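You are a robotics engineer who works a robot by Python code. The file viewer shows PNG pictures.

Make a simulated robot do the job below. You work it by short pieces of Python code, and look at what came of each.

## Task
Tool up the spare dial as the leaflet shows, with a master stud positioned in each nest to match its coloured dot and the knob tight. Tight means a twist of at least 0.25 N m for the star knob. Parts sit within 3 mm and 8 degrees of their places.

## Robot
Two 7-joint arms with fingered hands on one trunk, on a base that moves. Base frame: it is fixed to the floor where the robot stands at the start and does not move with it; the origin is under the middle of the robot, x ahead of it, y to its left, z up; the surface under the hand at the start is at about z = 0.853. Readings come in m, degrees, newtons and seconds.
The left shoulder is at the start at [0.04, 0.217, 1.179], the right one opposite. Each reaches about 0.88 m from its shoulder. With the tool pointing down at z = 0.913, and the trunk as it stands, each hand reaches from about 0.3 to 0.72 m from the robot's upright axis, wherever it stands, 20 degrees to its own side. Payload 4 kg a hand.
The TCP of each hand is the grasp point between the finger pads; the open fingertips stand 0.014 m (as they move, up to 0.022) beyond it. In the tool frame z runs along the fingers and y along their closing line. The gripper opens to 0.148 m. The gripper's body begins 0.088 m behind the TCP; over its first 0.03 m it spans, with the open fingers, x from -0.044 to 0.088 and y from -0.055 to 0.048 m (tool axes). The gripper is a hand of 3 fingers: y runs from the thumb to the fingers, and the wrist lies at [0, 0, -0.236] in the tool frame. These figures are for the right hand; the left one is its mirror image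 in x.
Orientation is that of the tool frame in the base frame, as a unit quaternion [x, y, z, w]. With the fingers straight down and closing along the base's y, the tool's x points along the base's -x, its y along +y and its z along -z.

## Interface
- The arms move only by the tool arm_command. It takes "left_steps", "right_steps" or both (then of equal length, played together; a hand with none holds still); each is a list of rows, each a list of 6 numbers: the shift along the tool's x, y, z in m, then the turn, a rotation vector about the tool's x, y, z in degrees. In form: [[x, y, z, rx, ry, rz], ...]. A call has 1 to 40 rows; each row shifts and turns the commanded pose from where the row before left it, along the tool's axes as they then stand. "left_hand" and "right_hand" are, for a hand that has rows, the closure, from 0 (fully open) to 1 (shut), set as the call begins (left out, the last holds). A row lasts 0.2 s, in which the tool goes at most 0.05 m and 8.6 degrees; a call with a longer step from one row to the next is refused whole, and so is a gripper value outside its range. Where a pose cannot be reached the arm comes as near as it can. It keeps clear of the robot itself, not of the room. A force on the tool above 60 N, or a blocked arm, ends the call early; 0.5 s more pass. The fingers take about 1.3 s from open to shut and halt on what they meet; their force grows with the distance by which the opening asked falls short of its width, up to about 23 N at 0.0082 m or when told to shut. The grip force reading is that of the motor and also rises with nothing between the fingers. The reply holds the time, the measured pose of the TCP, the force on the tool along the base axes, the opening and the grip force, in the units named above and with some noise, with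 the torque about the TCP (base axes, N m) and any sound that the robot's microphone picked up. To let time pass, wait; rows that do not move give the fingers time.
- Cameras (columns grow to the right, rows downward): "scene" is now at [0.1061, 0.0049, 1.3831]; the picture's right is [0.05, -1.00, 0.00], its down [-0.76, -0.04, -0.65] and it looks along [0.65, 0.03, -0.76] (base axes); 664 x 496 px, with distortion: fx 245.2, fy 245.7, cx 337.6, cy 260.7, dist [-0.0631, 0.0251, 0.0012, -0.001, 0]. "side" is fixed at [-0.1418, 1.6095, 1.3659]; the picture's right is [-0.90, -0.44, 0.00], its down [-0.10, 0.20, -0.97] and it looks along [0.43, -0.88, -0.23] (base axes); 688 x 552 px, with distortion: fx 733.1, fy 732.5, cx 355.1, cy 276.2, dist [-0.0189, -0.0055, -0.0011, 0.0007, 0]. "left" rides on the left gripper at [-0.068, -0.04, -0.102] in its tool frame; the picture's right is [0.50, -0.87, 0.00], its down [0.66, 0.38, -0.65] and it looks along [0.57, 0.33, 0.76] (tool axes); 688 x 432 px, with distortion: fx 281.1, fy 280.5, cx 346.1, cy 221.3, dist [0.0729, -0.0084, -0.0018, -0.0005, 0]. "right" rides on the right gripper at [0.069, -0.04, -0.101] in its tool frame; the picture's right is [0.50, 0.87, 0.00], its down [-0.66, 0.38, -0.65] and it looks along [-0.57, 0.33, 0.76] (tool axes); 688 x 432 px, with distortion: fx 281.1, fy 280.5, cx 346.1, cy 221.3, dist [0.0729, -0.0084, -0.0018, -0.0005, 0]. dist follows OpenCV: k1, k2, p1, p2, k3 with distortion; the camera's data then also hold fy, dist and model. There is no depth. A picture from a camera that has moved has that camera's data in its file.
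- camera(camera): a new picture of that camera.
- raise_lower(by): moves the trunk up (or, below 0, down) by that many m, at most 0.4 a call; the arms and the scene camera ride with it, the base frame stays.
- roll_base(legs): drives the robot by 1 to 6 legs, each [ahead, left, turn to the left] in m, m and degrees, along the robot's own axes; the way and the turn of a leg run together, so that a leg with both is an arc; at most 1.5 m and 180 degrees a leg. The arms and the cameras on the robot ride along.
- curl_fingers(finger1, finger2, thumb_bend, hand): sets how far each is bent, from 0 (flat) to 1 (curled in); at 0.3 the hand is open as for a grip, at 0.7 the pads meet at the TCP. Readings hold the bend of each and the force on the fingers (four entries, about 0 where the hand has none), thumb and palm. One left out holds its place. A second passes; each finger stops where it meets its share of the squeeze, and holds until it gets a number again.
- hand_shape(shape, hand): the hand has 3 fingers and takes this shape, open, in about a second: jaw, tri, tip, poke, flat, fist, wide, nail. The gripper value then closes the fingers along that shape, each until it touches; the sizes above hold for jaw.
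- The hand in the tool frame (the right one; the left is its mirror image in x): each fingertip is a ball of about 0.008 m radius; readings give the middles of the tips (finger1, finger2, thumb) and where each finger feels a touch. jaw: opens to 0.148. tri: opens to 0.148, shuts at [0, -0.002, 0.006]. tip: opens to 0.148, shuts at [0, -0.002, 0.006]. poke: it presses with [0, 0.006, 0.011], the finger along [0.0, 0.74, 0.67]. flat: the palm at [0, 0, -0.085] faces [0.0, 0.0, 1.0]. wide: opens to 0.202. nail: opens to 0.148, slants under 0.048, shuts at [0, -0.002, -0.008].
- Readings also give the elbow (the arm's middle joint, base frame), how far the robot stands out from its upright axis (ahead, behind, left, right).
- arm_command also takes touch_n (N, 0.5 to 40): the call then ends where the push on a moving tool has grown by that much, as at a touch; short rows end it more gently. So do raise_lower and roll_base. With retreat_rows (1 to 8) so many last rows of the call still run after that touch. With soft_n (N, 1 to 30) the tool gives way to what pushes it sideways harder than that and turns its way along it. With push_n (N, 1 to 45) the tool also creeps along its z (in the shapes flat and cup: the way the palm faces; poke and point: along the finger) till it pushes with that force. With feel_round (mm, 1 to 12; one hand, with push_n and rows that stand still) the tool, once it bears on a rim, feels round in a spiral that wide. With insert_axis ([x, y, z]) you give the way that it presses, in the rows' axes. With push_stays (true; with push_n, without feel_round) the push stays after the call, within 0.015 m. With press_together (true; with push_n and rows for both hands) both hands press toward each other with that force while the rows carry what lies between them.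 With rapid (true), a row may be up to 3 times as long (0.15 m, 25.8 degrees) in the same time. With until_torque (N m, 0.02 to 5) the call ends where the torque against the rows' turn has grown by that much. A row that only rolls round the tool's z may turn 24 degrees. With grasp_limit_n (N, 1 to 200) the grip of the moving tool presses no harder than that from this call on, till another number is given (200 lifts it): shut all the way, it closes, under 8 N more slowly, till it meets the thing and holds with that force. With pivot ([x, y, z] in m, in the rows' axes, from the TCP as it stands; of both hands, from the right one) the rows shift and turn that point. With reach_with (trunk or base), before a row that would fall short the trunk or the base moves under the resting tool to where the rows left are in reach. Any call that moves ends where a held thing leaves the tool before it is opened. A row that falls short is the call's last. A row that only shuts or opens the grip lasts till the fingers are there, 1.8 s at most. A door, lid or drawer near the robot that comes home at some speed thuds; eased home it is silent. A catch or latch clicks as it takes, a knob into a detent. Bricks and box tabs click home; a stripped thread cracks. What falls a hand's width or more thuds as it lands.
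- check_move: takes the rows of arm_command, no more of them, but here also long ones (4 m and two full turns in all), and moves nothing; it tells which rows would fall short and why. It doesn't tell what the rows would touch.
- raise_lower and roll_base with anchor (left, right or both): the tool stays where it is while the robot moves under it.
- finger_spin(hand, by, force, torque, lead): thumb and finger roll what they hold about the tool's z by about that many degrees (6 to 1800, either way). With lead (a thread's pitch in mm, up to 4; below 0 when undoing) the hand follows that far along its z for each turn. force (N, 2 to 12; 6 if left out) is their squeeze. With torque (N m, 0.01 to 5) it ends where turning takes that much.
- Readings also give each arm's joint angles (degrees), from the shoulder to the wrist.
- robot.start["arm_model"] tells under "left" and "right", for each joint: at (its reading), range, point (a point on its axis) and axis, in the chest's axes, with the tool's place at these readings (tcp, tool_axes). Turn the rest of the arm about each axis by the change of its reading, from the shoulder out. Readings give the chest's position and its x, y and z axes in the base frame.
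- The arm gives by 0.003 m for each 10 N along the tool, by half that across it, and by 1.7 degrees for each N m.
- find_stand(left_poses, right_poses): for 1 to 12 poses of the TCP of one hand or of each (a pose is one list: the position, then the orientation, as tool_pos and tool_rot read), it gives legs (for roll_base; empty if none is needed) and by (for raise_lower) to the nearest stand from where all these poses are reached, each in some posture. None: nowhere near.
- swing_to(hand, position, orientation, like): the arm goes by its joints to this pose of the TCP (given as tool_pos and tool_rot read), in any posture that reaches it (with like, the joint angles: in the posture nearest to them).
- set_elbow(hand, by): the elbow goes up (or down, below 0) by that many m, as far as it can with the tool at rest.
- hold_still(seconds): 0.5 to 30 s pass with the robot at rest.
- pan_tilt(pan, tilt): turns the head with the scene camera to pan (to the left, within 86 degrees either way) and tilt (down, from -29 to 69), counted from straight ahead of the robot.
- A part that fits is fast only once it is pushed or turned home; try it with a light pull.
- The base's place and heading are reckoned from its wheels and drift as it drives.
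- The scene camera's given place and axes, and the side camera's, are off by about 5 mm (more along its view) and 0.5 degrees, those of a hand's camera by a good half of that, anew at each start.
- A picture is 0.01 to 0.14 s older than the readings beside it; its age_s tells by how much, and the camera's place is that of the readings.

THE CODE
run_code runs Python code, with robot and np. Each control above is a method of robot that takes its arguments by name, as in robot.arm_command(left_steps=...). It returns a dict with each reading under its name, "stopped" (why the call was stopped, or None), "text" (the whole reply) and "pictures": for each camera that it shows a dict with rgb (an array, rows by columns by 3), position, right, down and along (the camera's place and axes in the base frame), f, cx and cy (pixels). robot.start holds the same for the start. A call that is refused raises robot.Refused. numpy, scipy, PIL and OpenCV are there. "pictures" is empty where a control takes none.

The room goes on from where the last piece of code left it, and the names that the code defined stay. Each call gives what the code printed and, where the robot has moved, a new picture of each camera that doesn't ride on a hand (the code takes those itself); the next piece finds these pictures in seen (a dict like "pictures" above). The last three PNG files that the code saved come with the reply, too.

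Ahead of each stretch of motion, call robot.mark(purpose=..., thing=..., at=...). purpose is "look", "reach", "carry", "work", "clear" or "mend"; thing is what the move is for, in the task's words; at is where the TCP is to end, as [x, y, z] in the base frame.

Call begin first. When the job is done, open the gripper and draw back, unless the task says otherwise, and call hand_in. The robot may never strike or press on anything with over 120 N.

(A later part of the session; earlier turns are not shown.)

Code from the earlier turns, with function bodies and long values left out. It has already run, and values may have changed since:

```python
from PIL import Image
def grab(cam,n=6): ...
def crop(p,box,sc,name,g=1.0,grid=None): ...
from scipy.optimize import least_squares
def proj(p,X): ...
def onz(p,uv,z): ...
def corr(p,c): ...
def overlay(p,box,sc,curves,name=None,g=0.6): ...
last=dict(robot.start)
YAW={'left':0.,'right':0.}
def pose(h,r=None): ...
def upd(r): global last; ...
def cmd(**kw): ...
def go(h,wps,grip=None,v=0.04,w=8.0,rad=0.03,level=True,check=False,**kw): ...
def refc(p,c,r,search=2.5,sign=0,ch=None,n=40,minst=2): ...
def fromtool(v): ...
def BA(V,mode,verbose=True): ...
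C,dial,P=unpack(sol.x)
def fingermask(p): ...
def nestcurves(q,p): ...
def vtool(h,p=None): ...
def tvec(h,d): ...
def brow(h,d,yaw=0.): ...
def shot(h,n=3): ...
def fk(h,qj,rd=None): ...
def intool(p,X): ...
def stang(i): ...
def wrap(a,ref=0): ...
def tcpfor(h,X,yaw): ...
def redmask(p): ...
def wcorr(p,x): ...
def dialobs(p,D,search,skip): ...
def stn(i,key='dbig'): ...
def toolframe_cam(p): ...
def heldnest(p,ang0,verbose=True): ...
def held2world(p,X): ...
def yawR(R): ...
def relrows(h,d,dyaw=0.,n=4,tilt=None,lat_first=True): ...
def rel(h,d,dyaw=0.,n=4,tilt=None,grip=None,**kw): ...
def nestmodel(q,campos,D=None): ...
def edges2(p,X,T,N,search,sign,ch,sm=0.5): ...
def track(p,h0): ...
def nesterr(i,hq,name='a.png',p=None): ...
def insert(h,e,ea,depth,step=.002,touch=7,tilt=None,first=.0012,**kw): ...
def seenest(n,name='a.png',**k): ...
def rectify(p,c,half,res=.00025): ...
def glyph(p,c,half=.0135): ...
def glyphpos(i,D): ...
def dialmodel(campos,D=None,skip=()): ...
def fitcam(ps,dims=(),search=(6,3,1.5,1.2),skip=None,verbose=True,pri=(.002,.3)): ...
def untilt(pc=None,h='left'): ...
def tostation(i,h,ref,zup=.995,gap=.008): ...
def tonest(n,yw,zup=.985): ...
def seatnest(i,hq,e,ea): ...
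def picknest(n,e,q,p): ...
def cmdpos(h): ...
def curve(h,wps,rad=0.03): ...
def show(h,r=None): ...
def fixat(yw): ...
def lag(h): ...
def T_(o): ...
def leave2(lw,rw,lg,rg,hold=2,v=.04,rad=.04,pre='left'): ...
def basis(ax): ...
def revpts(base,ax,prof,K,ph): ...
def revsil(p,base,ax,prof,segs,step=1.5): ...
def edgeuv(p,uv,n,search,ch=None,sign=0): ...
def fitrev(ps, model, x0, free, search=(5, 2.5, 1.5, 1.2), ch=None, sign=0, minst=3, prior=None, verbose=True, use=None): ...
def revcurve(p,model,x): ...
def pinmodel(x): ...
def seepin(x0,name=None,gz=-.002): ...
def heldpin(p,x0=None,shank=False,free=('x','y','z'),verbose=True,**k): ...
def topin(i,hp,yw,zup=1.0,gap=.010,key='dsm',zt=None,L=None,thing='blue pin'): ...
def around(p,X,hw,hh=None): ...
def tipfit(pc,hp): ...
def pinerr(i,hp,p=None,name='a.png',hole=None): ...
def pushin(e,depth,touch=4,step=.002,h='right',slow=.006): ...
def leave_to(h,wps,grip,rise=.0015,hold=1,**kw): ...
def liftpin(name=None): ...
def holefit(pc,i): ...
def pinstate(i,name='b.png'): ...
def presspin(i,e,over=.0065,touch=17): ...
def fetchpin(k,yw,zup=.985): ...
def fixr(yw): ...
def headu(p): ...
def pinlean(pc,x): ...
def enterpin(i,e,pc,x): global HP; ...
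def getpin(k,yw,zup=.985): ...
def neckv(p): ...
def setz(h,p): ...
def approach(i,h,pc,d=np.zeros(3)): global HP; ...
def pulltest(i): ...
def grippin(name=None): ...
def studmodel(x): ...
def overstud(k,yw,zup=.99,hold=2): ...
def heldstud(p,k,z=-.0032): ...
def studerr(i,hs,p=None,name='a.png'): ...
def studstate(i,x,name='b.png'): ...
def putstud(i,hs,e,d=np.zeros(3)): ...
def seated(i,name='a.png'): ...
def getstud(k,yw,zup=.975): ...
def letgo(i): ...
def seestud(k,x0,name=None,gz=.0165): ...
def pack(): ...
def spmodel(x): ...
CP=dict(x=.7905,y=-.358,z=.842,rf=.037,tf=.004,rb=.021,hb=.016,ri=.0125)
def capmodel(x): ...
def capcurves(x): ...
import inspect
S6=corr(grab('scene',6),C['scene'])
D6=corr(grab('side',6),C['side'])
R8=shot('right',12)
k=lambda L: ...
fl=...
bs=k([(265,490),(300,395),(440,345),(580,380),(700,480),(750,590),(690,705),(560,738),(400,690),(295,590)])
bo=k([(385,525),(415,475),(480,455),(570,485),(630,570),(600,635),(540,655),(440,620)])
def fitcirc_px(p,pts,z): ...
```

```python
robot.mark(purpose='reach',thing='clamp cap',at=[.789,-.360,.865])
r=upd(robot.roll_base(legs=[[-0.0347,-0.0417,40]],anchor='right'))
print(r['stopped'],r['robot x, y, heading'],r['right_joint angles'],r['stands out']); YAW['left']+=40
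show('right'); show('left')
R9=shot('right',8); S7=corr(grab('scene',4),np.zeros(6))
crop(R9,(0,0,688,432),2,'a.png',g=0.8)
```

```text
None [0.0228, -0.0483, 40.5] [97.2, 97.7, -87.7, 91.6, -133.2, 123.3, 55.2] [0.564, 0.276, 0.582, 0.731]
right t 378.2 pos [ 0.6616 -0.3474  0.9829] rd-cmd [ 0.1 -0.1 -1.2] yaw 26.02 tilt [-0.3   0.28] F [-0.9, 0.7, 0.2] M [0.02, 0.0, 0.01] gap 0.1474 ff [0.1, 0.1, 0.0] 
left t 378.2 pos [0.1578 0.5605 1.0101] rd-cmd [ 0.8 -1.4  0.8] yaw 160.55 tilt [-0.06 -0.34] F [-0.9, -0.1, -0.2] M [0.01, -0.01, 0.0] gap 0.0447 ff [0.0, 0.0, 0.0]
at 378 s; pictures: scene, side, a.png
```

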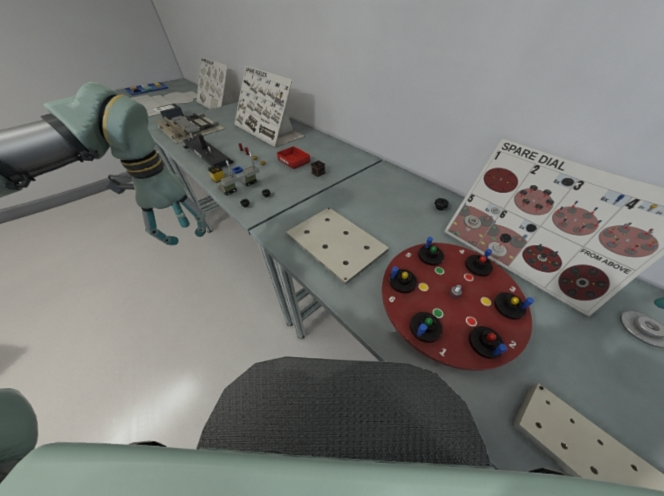

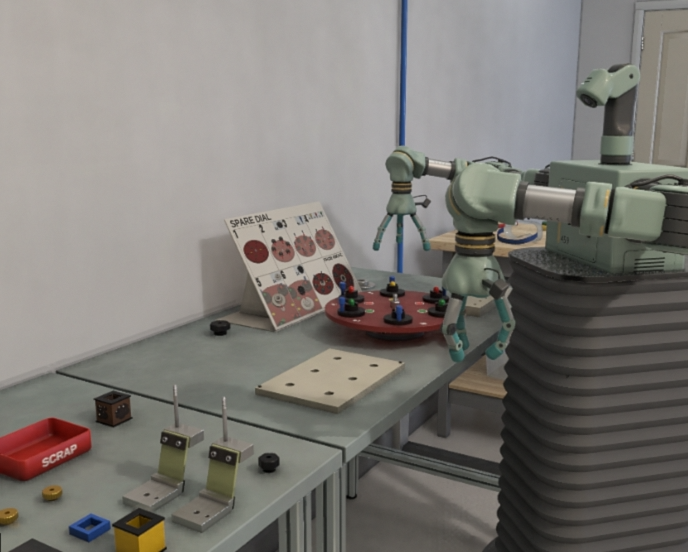

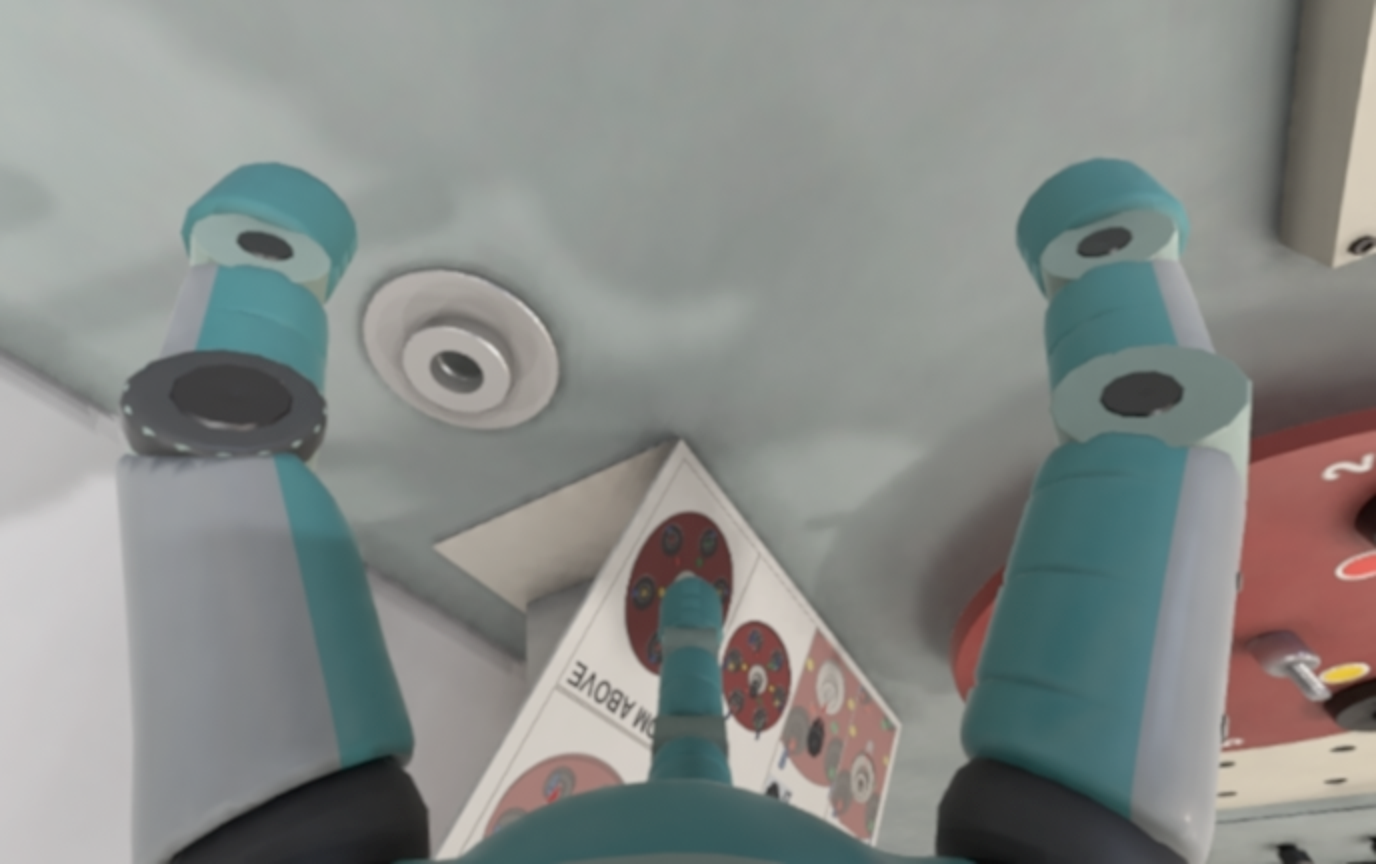

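```python
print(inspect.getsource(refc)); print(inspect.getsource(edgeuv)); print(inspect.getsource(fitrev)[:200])
def fitcircs(p,circs,x0,free,search=(6,3,1.5,1.2),minst=2.5,ch=None,verbose=True):
    # circs(x)-> list of (centre,r,sign,angle filter or None)
    x=dict(x0); A=np.linspace(0,2*np.pi,60,endpoint=False); U=np.c_[np.cos(A),np.sin(A),0*A]
    for it,sr in enumerate(search):
        ob=[]
        for j,(c,r,sg,fl) in enumerate(circs(x)):
            uv=proj(p,c+r*U); t=np.roll(uv,-1,0)-np.roll(uv,1,0); n=np.c_[t[:,1],-t[:,0]]; n/=np.linalg.norm(n,axis=1)[:,None]
            n*=np.sign(np.sum(n*(uv-uv.mean(0)),1))[:,None]
            e,st=edgeuv(p,uv,n,sr,ch,sg); ok=st>minst
            if fl is not None: ok&=fl(U,uv,c)
            ob.append((ok,n,e))
        def f(v):
            y=dict(x); y.update(zip(free,v))
            return np.concatenate([np.sum((proj(p,c+r*U)-e)*n,1)[ok] for (c,r,sg,fl),(ok,n,e) in zip(circs(y),ob)])
        s=least_squares(f,[x[k] for k in free],loss='soft_l1' if it==0 else 'cauchy',f_scale=[1,.6,.35,.3][min(it,3)],x_scale=1e-3); x.update(zip(free,map(float,s.x)))
    if verbose: print({k:round(x[k],4) for k in free},'n',[int(o[0].sum()) for o in ob],'res %.2f'%np.median(np.abs(s.fun)))
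    return x
print(go('right',[[.76,-.36,.95,26],[.789,-.36,.895,26]],check=True))
print(robot.check_move(right_steps=[[float(v) for v in np.r_[tvec('right',np.array([.793,-.36,.86])-pose('right')[0]),0,0,0]]])['text'])
```

```text
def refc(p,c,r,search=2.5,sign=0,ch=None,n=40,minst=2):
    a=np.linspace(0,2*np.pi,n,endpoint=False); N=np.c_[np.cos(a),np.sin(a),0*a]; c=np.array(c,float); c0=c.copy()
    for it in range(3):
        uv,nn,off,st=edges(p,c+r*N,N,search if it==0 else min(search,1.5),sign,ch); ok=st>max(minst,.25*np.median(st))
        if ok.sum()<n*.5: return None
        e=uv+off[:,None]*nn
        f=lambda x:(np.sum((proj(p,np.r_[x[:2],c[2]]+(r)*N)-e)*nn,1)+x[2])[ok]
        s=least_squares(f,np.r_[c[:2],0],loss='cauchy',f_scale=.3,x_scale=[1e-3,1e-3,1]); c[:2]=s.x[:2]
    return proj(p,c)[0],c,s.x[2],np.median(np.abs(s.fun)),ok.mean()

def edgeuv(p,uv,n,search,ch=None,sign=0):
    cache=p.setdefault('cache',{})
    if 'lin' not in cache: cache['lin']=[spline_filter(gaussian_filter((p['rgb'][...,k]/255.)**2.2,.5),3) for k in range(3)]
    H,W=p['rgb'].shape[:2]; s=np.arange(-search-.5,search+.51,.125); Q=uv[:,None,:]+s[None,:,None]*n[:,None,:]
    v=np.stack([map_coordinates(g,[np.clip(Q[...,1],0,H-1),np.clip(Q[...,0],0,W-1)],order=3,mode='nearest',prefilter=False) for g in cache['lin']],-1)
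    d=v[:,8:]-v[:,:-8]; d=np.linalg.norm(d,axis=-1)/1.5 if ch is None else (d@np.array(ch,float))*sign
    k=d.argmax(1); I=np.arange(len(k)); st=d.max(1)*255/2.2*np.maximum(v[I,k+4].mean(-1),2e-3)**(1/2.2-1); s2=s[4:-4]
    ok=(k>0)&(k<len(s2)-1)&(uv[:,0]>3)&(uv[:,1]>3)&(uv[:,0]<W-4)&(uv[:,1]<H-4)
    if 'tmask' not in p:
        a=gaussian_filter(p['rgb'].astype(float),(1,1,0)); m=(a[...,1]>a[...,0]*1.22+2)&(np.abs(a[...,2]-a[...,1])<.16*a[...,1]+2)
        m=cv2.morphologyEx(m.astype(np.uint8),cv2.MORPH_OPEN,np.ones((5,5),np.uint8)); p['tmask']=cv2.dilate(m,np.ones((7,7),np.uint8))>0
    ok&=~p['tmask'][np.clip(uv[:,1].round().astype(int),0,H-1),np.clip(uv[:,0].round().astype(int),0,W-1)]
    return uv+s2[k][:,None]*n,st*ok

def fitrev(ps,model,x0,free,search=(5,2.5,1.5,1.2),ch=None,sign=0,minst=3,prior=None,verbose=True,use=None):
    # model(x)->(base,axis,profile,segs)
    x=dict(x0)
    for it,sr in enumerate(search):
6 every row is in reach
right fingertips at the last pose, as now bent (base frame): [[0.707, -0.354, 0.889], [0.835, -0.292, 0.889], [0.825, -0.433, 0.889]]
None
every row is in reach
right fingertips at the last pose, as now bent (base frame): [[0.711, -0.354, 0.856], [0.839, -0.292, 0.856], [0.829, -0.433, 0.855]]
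at 378 s; pictures: scene, side
```

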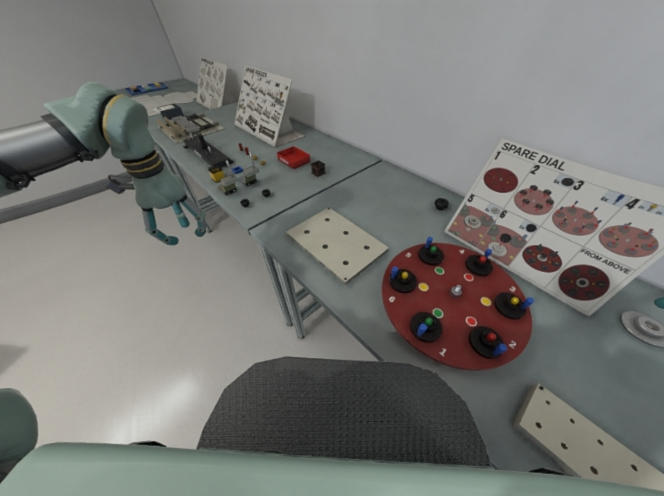

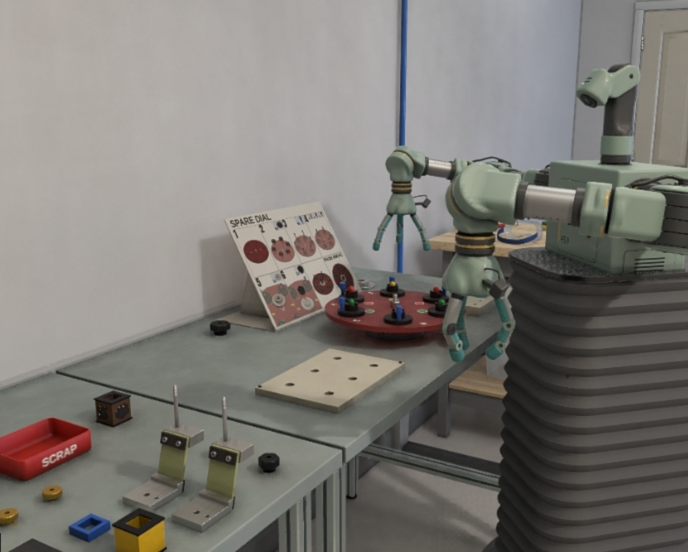

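```python
def capc(x):
    c=np.array([x['x'],x['y'],x['z']]); up=np.array([0,0,1.])
    return [(c+up*x['hb'],x['rb'],0,None),(c+up*x['hb'],x['ri'],0,None)]
CP.update(x=.789,y=-.360,z=.842,rf=.0445,tf=.004,rb=.024,hb=.016,ri=.0121)
x=fitcircs(R9,capc,CP,['x','y','rb','ri']); CPa=x
go('right',[[.755,x['y'],.955,26],[x['x'],x['y'],.893,26]],grip=.53,v=.035)
R10=shot('right',8); x=fitcircs(R10,capc,CPa,['x','y','rb','ri']); CPb=x
overlay(R10,(220,60,470,260),4,capcurves(x),'a.png',.9); print(R10['vt'][0],R10['rd'][0],last['right_fingertips'])
```

```text
{'x': 0.7895, 'y': -0.3616, 'rb': 0.0244, 'ri': 0.0121} n [21, 20] res 0.37
right t 380.8 pos [ 0.7906 -0.3616  0.8941] rd-cmd [0.4 0.1 0.9] yaw 26.24 tilt [ 0.14 -0.09] F [0.2, 0.3, 0.1] M [0.02, 0.02, -0.03] gap 0.07 ff [0.1, 0.1, 0.1] 
{'x': 0.7905, 'y': -0.3464, 'rb': 0.038, 'ri': 0.028} n [1, 5] res 0.06
[ 0.7917 -0.36    0.8941] [ 0.7906 -0.3616  0.8941] [[0.0374, 0.0212, 0.0063], [-0.0369, 0.0218, 0.0064], [0.0003, -0.0432, 0.0051]]
at 381 s; pictures: scene, side, a.png
```

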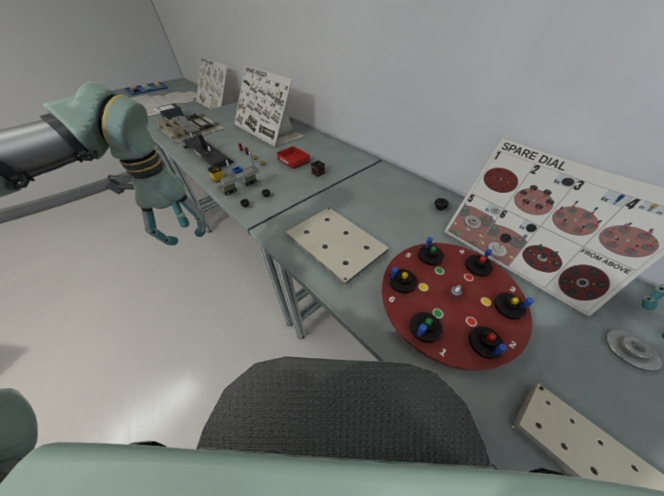

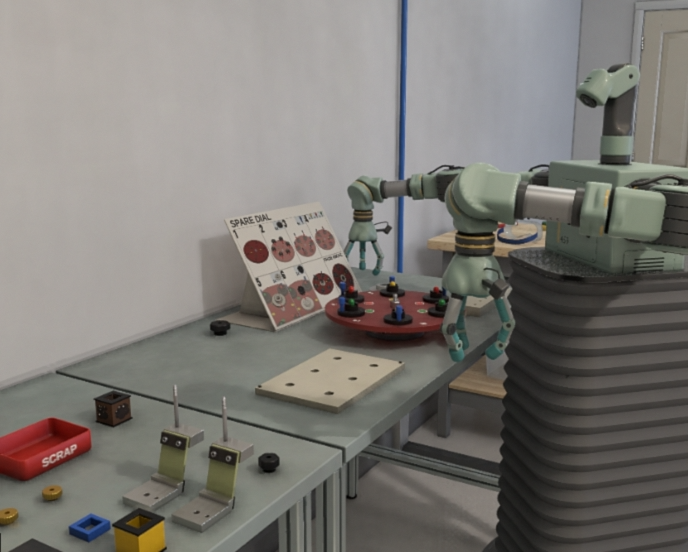

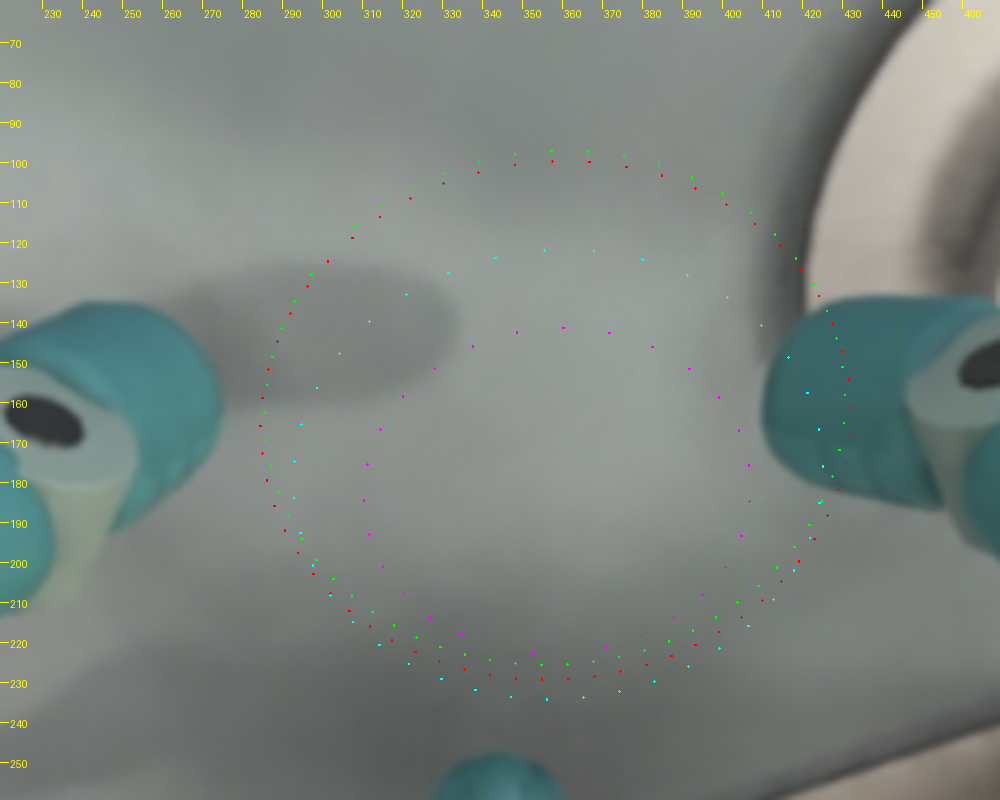

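```python
S8=grab('scene',6); D7=corr(grab('side',6),C['side'])
crop(R10,(0,0,688,432),2,'a.png',g=0.8)
a=np.concatenate([S7['rgb'][250:410,560:664],S8['rgb'][250:410,560:664]],1)
Image.fromarray(np.clip(255*(a/255.)**.7,0,255).astype(np.uint8)).resize((208*6,160*6),Image.BICUBIC).save('b.png')
a=np.concatenate([D6['rgb'][240:320,330:430],D7['rgb'][240:320,330:430]],1)
Image.fromarray(np.clip(255*(a/255.)**.8,0,255).astype(np.uint8)).resize((200*7,80*7),Image.BICUBIC).save('c.png')
print(last['text'])
```

```text
t: 380.8
left_tool_pos: [0.158, 0.5606, 1.0102]
left_tool_rot: [0.986, -0.169, 0.0, 0.003]
left_force: [0.0, 0.3, -0.5]
left_moment: [0.03, -0.03, -0.02]
left_finger_gap: 0.0447
left_gripper_force: 0.0
left_shape: jaw
left_bend: [0.58, 0.58, 0.58]
left_finger forces: [0.0, 0.1, 0.0, 0.0, 0.0, 0.0]
left_fingertips: [[-0.027, 0.0151, 0.0055], [0.0259, 0.0151, 0.0064], [0.0002, -0.0313, 0.0052]]
left_joint angles: [103.0, 58.8, -96.1, 93.7, -121.4, 115.9, 26.6]
left_elbow: [-0.1176, 0.5037, 1.2213]
right_tool_pos: [0.7906, -0.3616, 0.8941]
right_tool_rot: [-0.227, 0.974, -0.001, 0.001]
right_force: [0.2, 0.3, 0.1]
right_moment: [0.02, 0.02, -0.03]
right_finger_gap: 0.07
right_gripper_force: 0.1
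right_shape: jaw
right_bend: [0.51, 0.51, 0.51]
right_finger forces: [0.1, 0.1, 0.0, 0.1, 0.1, 0.1]
right_fingertips: [[0.0374, 0.0212, 0.0063], [-0.0369, 0.0218, 0.0064], [0.0003, -0.0432, 0.0051]]
right_joint angles: [82.7, 75.1, -90.5, 43.5, -116.6, 99.9, 41.5]
right_elbow: [0.5119, -0.3746, 1.1631]
right joints allow a turn about the tool's z of: [130.0, -210.0]
trunk travel left (down, up): [-0.348, 0.158]
robot x, y, heading: [0.0228, -0.0483, 40.5]
stands out: [0.564, 0.276, 0.582, 0.812]
chest position: [0.0285, -0.047, 1.1746]
chest axes: [[0.7632, 0.6462, -0.0037], [-0.6462, 0.7632, 0.0009], [0.0034, 0.0017, 1.0]]
head pan, tilt: [2.8, 49.4]
at 381 s; pictures: a.png, b.png, c.png
```

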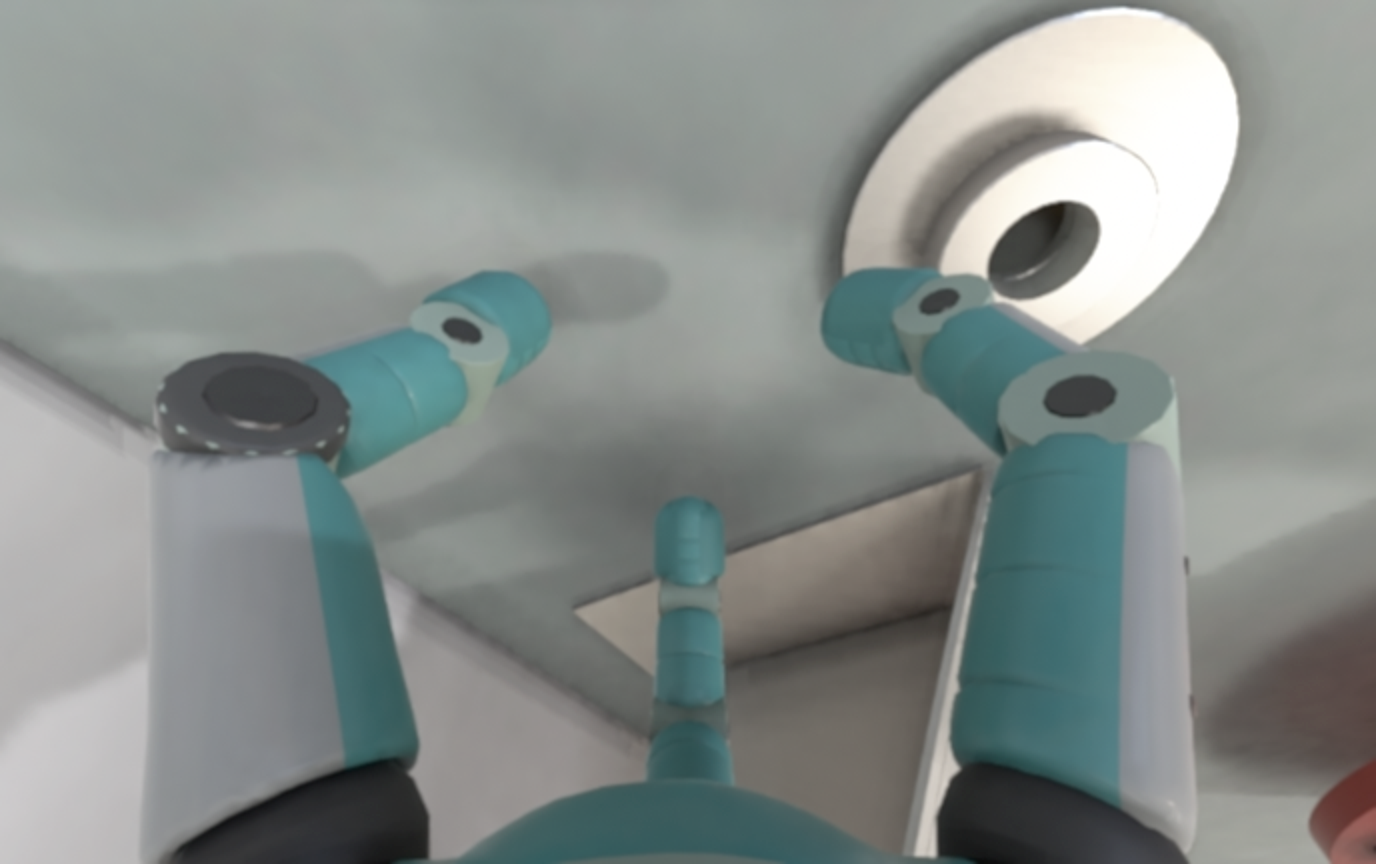

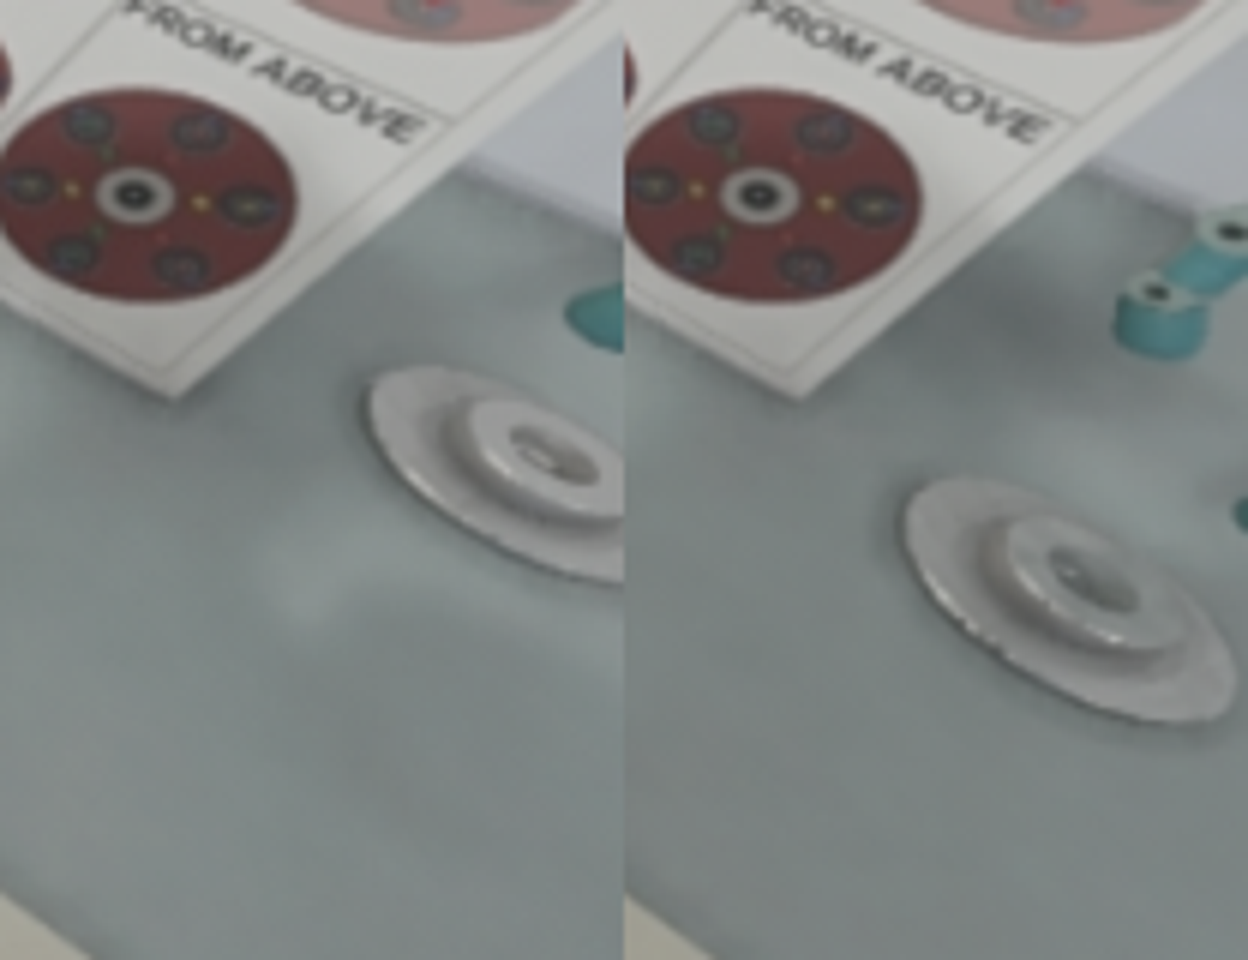

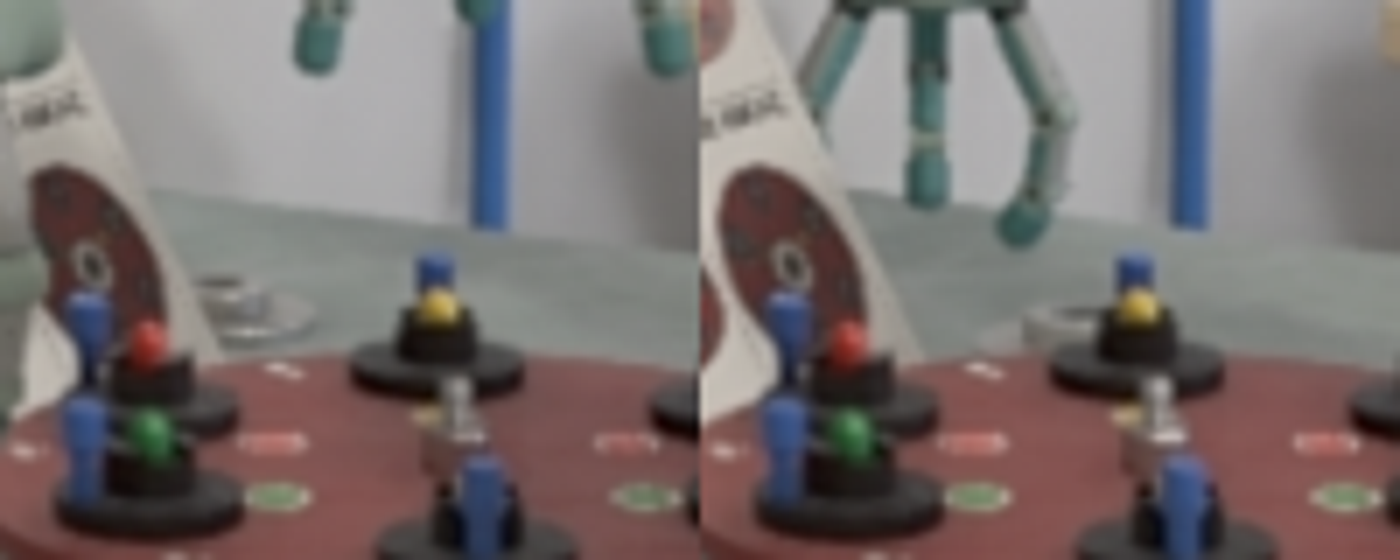

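```python
R11=shot('right',8)
print('still?',np.abs(R11['rgb'][:170,420:640].astype(float)-R10['rgb'][:170,420:640]).mean())
c0=np.ravel(onz(R11,[522,124.5],.858)); print(c0)
x=fitcircs(R11,lambda x:capc(x)[1:],dict(CPa,x=c0[0],y=c0[1]),['x','y','ri'],search=(4,2,1.5,1.2))
def capf(x):
    c=np.array([x['x'],x['y'],x['z']]); up=np.array([0,0,1.]); v=R11['position'][:2]-c[:2]; v/=np.linalg.norm(v)
    return [(c+up*x['hb'],x['ri'],0,None),(c+up*x['tf'],x['rf'],0,lambda U,uv,c:(U[:,:2]@v<.2)&(uv[:,1]<130)),(c,x['rf'],0,lambda U,uv,c:U[:,:2]@v>.6)]
x2=fitcircs(R11,capf,x,['x','y','ri','rf','hb','tf'],search=(4,2,1.5,1.2))
CPb=x2
overlay(R11,(410,0,640,190),5,capcurves(x2),'a.png',1.6)
```

```text
still? 3.1174688057041
[ 0.7058 -0.3323  0.858 ]
{'x': 0.7066, 'y': -0.3318, 'ri': 0.0123} n [60] res 0.05
{'x': 0.7059, 'y': -0.3302, 'ri': 0.0125, 'rf': 0.0448, 'hb': 0.0138, 'tf': 0.0018} n [60, 13, 16] res 0.07
at 381 s; pictures: a.png
```

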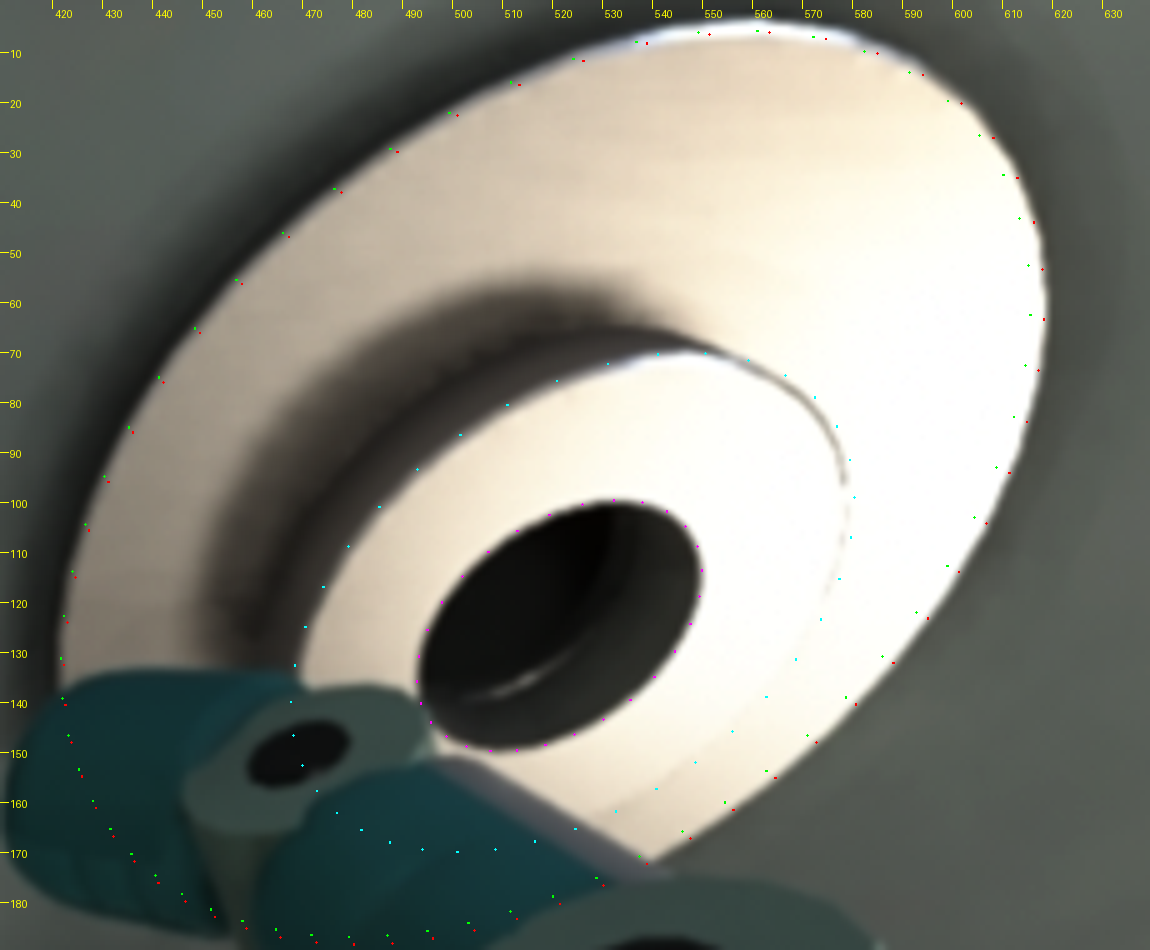

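```python
CPb.update(rb=.024,ri=.0125,rf=.045,hb=.015,tf=.003,x=.7063,y=-.331)
robot.mark(purpose='reach',thing='clamp cap',at=[.706,-.331,.862])
go('right',[[.7055,-.332,.888,26]],v=.035)
R12=shot('right',8)
x=fitcircs(R12,lambda x:capc(x)[1:],CPb,['x','y','ri'],search=(7,3,1.5,1.2)); CPc=x
overlay(R12,(220,60,470,260),4,capcurves(x),'a.png',1.2); print(R12['vt'][0],R12['rd'][0],last['right_fingertips'])
```

```text
right t 382.2 pos [ 0.7036 -0.3308  0.891 ] rd-cmd [-1.8  1.2  2.9] yaw 26.13 tilt [0.11 0.03] F [-0.6, 0.3, -0.3] M [0.03, 0.04, 0.03] gap 0.07 ff [0.0, 0.0, 0.1] 
{'x': 0.7056, 'y': -0.3318, 'ri': 0.0123} n [60] res 0.05
[ 0.7034 -0.3307  0.8914] [ 0.7036 -0.3308  0.891 ] [[0.0374, 0.0212, 0.0063], [-0.0369, 0.0218, 0.0064], [0.0003, -0.0432, 0.0051]]
at 382 s; pictures: scene, side, a.png
```

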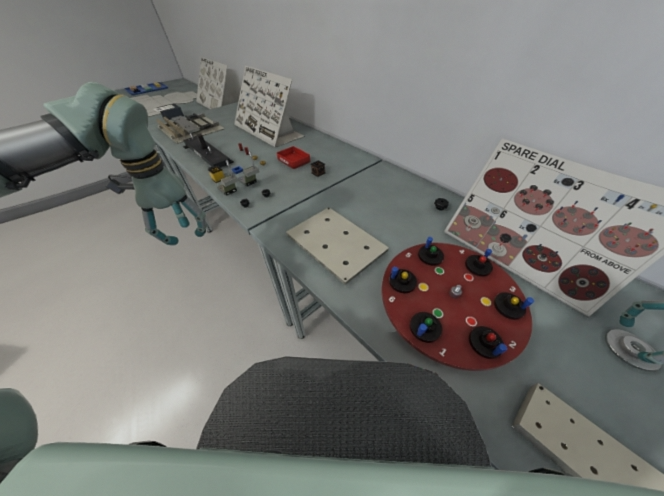

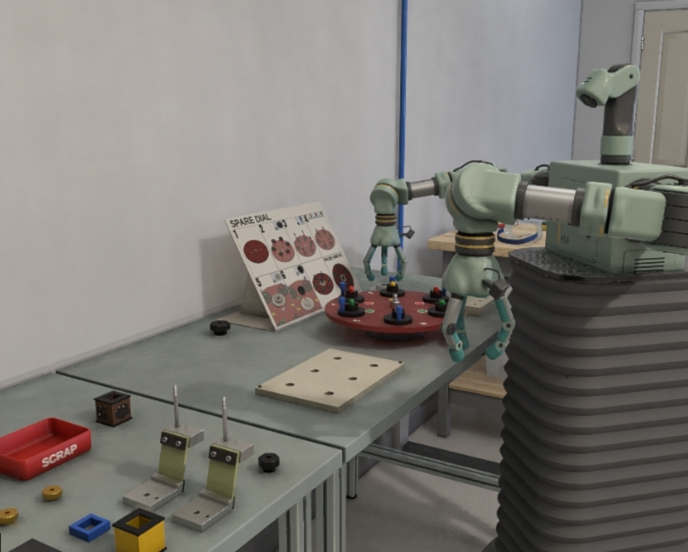

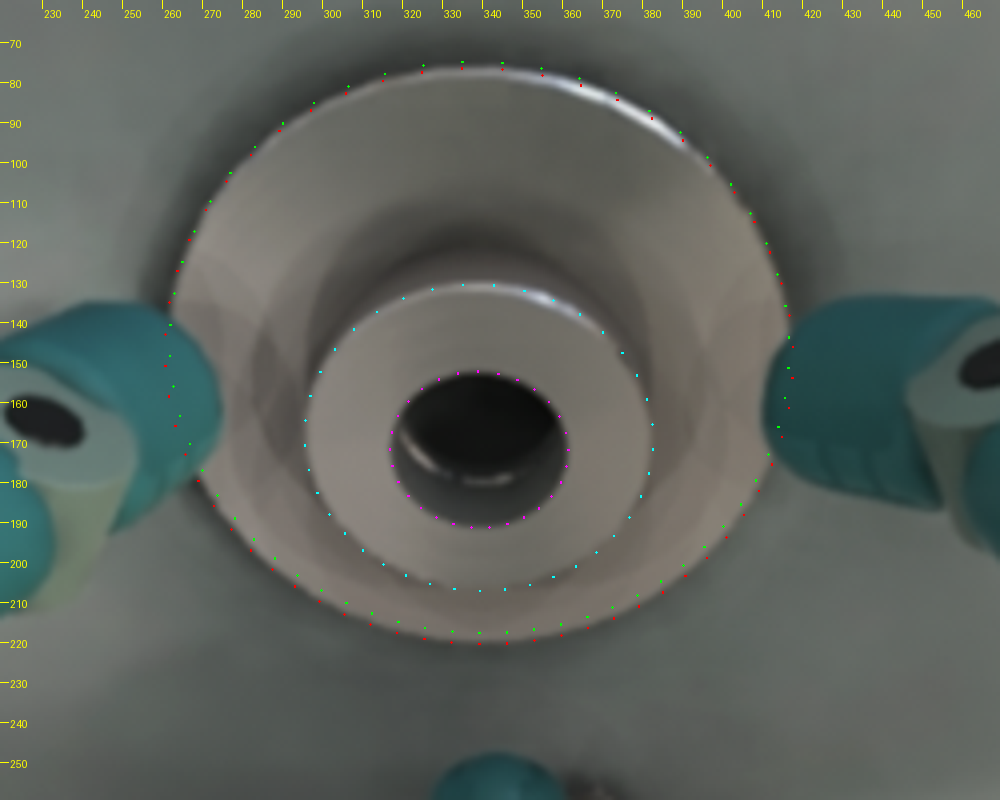

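```python
e=np.r_[np.array([CPc['x'],CPc['y']])-R12['vt'][0][:2],0]+lag('right')*.5; print(e*1000)
rows=[brow('right',[e[0]*.5,e[1]*.5,-.004]),brow('right',[e[0]*.5,e[1]*.5,-.005])]+[brow('right',[0,0,-s]) for s in (.005,.005,.004,.002,.002,.0015,.0015,.0015,.0015)]
r=cmd(right_steps=rows,right_hand=.595,touch_n=2.5); show('right'); print(r.get('right_touch'),r['right_fingertips'])
R13=shot('right',6)
x=fitcircs(R13,lambda x:capc(x)[1:],CPc,['x','y','hb'],search=(7,3,1.5,1.2)); CPd=x
overlay(R13,(220,90,470,310),4,capcurves(x),'a.png',1.0); print(R13['vt'][0],R13['rd'][0])
```

```text
[ 1.485  -0.6606  0.    ]
right t 384.8 pos [ 0.7068 -0.3317  0.8618] rd-cmd [0.2 0.9 1.7] yaw 26.13 tilt [0. 0.] F [0.2, -0.3, 0.6] M [0.0, 0.03, 0.01] gap 0.0592 ff [0.0, 0.0, 0.0] stop: stopped in row 10 (right hand): the force on the tool changed by as much as was asked; the
None [[0.0323, 0.0188, 0.0063], [-0.0329, 0.0195, 0.0062], [-0.0004, -0.0378, 0.0055]]
{'x': 0.7068, 'y': -0.3322, 'hb': 0.0157} n [60] res 0.06
[ 0.7077 -0.3311  0.8628] [ 0.7068 -0.3317  0.8618]
at 385 s; pictures: scene, side, a.png
```

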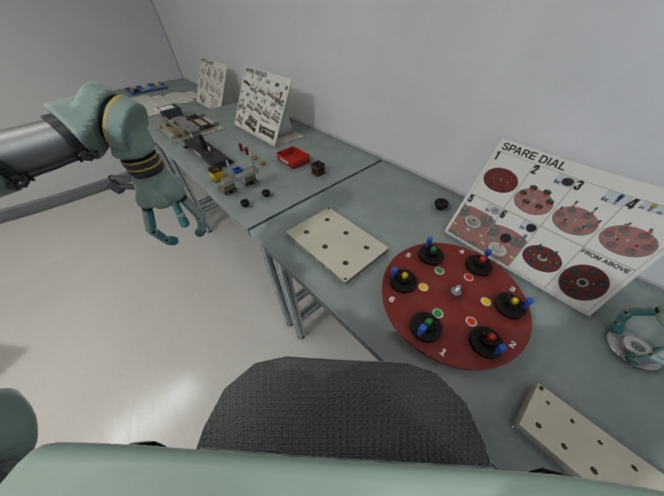

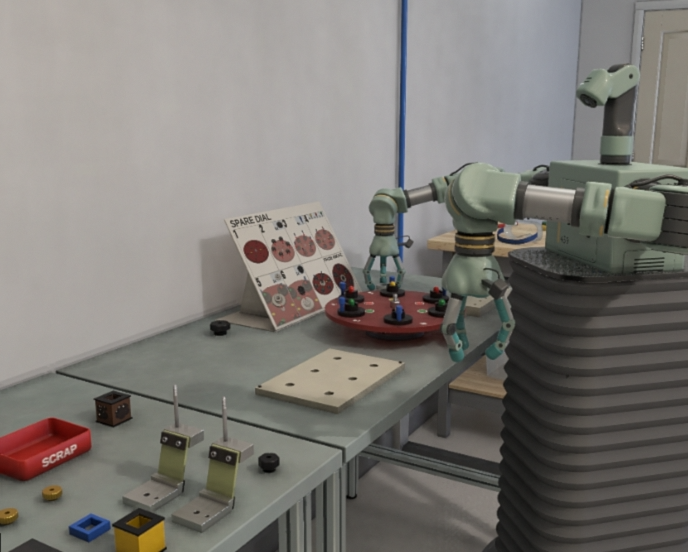

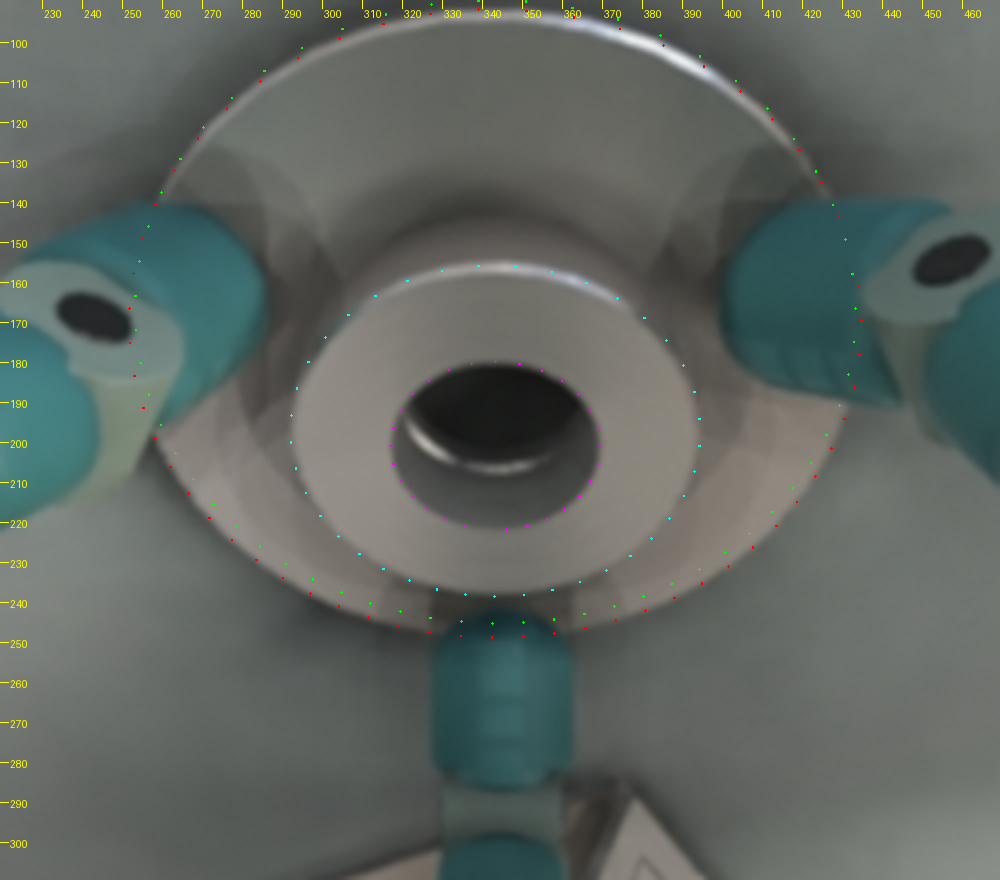

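```python
r=cmd(right_steps=[[0,0,.0005,0,0,0]],right_hand=1.0,grasp_limit_n=18); show('right'); print(r.get('right_touch'),r['right_fingertips'],r['right_gripper_force'])
R14=shot('right',6)
x=fitcircs(R14,lambda x:capc(x)[1:],CPd,['x','y','hb'],search=(7,3,1.5,1.2))
overlay(R14,(220,90,470,310),4,capcurves(x),'a.png',1.0); print(R14['vt'][0],R14['rd'][0])
```

```text
right t 385.9 pos [ 0.7065 -0.3318  0.8614] rd-cmd [-0.   0.8  1.7] yaw 26.13 tilt [-0.11 -0.03] F [1.0, 0.1, 0.7] M [0.0, 0.05, 0.01] gap 0.0428 ff [15.2, 12.9, 15.0] 
[[0.0226, 0.0131, 0.0065], [-0.0196, 0.0121, 0.0055], [0.0001, -0.0226, 0.0064]] [[0.0264, 0.0151, 0.0055], [-0.0243, 0.014, 0.0047], [0.0002, -0.0276, 0.0063]] 18.2
{'x': 0.7066, 'y': -0.331, 'hb': 0.0156} n [60] res 0.06
[ 0.7075 -0.3313  0.8623] [ 0.7065 -0.3318  0.8614]
at 386 s; pictures: scene, side, a.png
```

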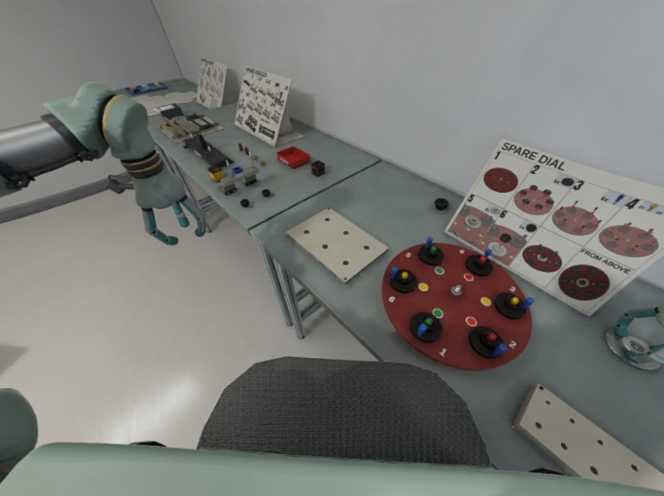

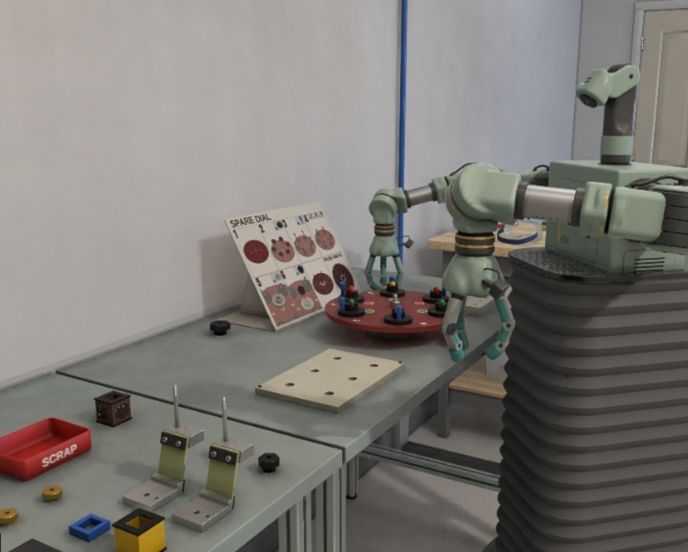

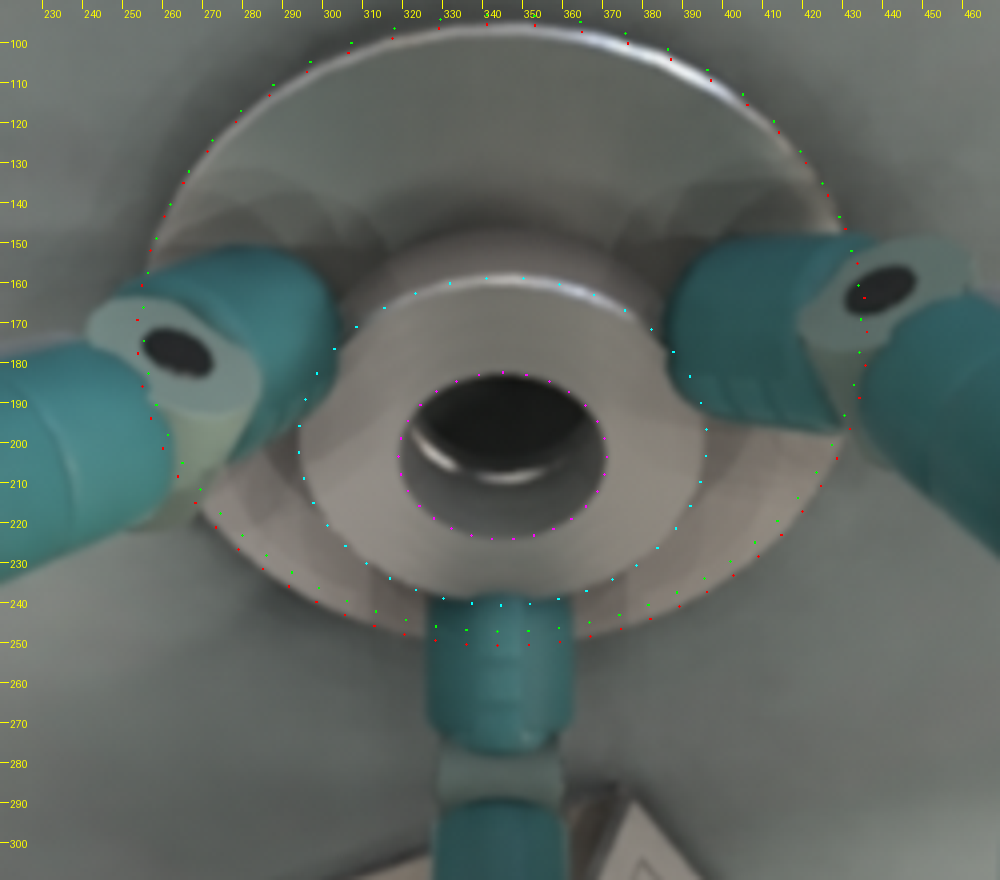

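```python
def heldcap(p,x0=None,free=('x','y','z'),verbose=True):
    tc=toolframe_cam(p); x0=x0 or dict(CPd,x=0,y=0,z=-.0047-.0156,hb=.0156,ri=.0123)
    return fitcircs(tc,lambda x:capc(x)[1:],x0,list(free),search=(6,3,1.5,1.2),verbose=verbose)
hc0=heldcap(R14)
robot.mark(purpose='carry',thing='clamp cap',at=[.512,.027,.921])
r=cmd(right_steps=[brow('right',[0,0,s]) for s in (.003,.006,.008,.008)]); show('right'); print(r.get('right_touch'),r['right_fingertips'])
R15=shot('right',6); hc=heldcap(R15,hc0)
overlay(toolframe_cam(R15),(220,90,470,310),4,capcurves(hc),'a.png',1.0)
```

```text
{'x': -0.0009, 'y': 0.0005, 'z': -0.0198} n [60] res 0.06
right t 387.2 pos [ 0.7059 -0.3324  0.8852] rd-cmd [-0.8  0.1  0.5] yaw 26.13 tilt [0. 0.] F [-0.7, -1.1, -1.0] M [-0.03, 0.01, 0.01] gap 0.0427 ff [16.6, 15.6, 17.3] 
[[0.021, 0.0132, 0.0059], [-0.02, 0.0119, 0.0054], [0.0007, -0.0236, 0.0058]] [[0.025, 0.0151, 0.0054], [-0.0247, 0.014, 0.0054], [0.0002, -0.0276, 0.0063]]
{'x': -0.0008, 'y': 0.0006, 'z': -0.0196} n [60] res 0.06
at 387 s; pictures: scene, side, a.png
```

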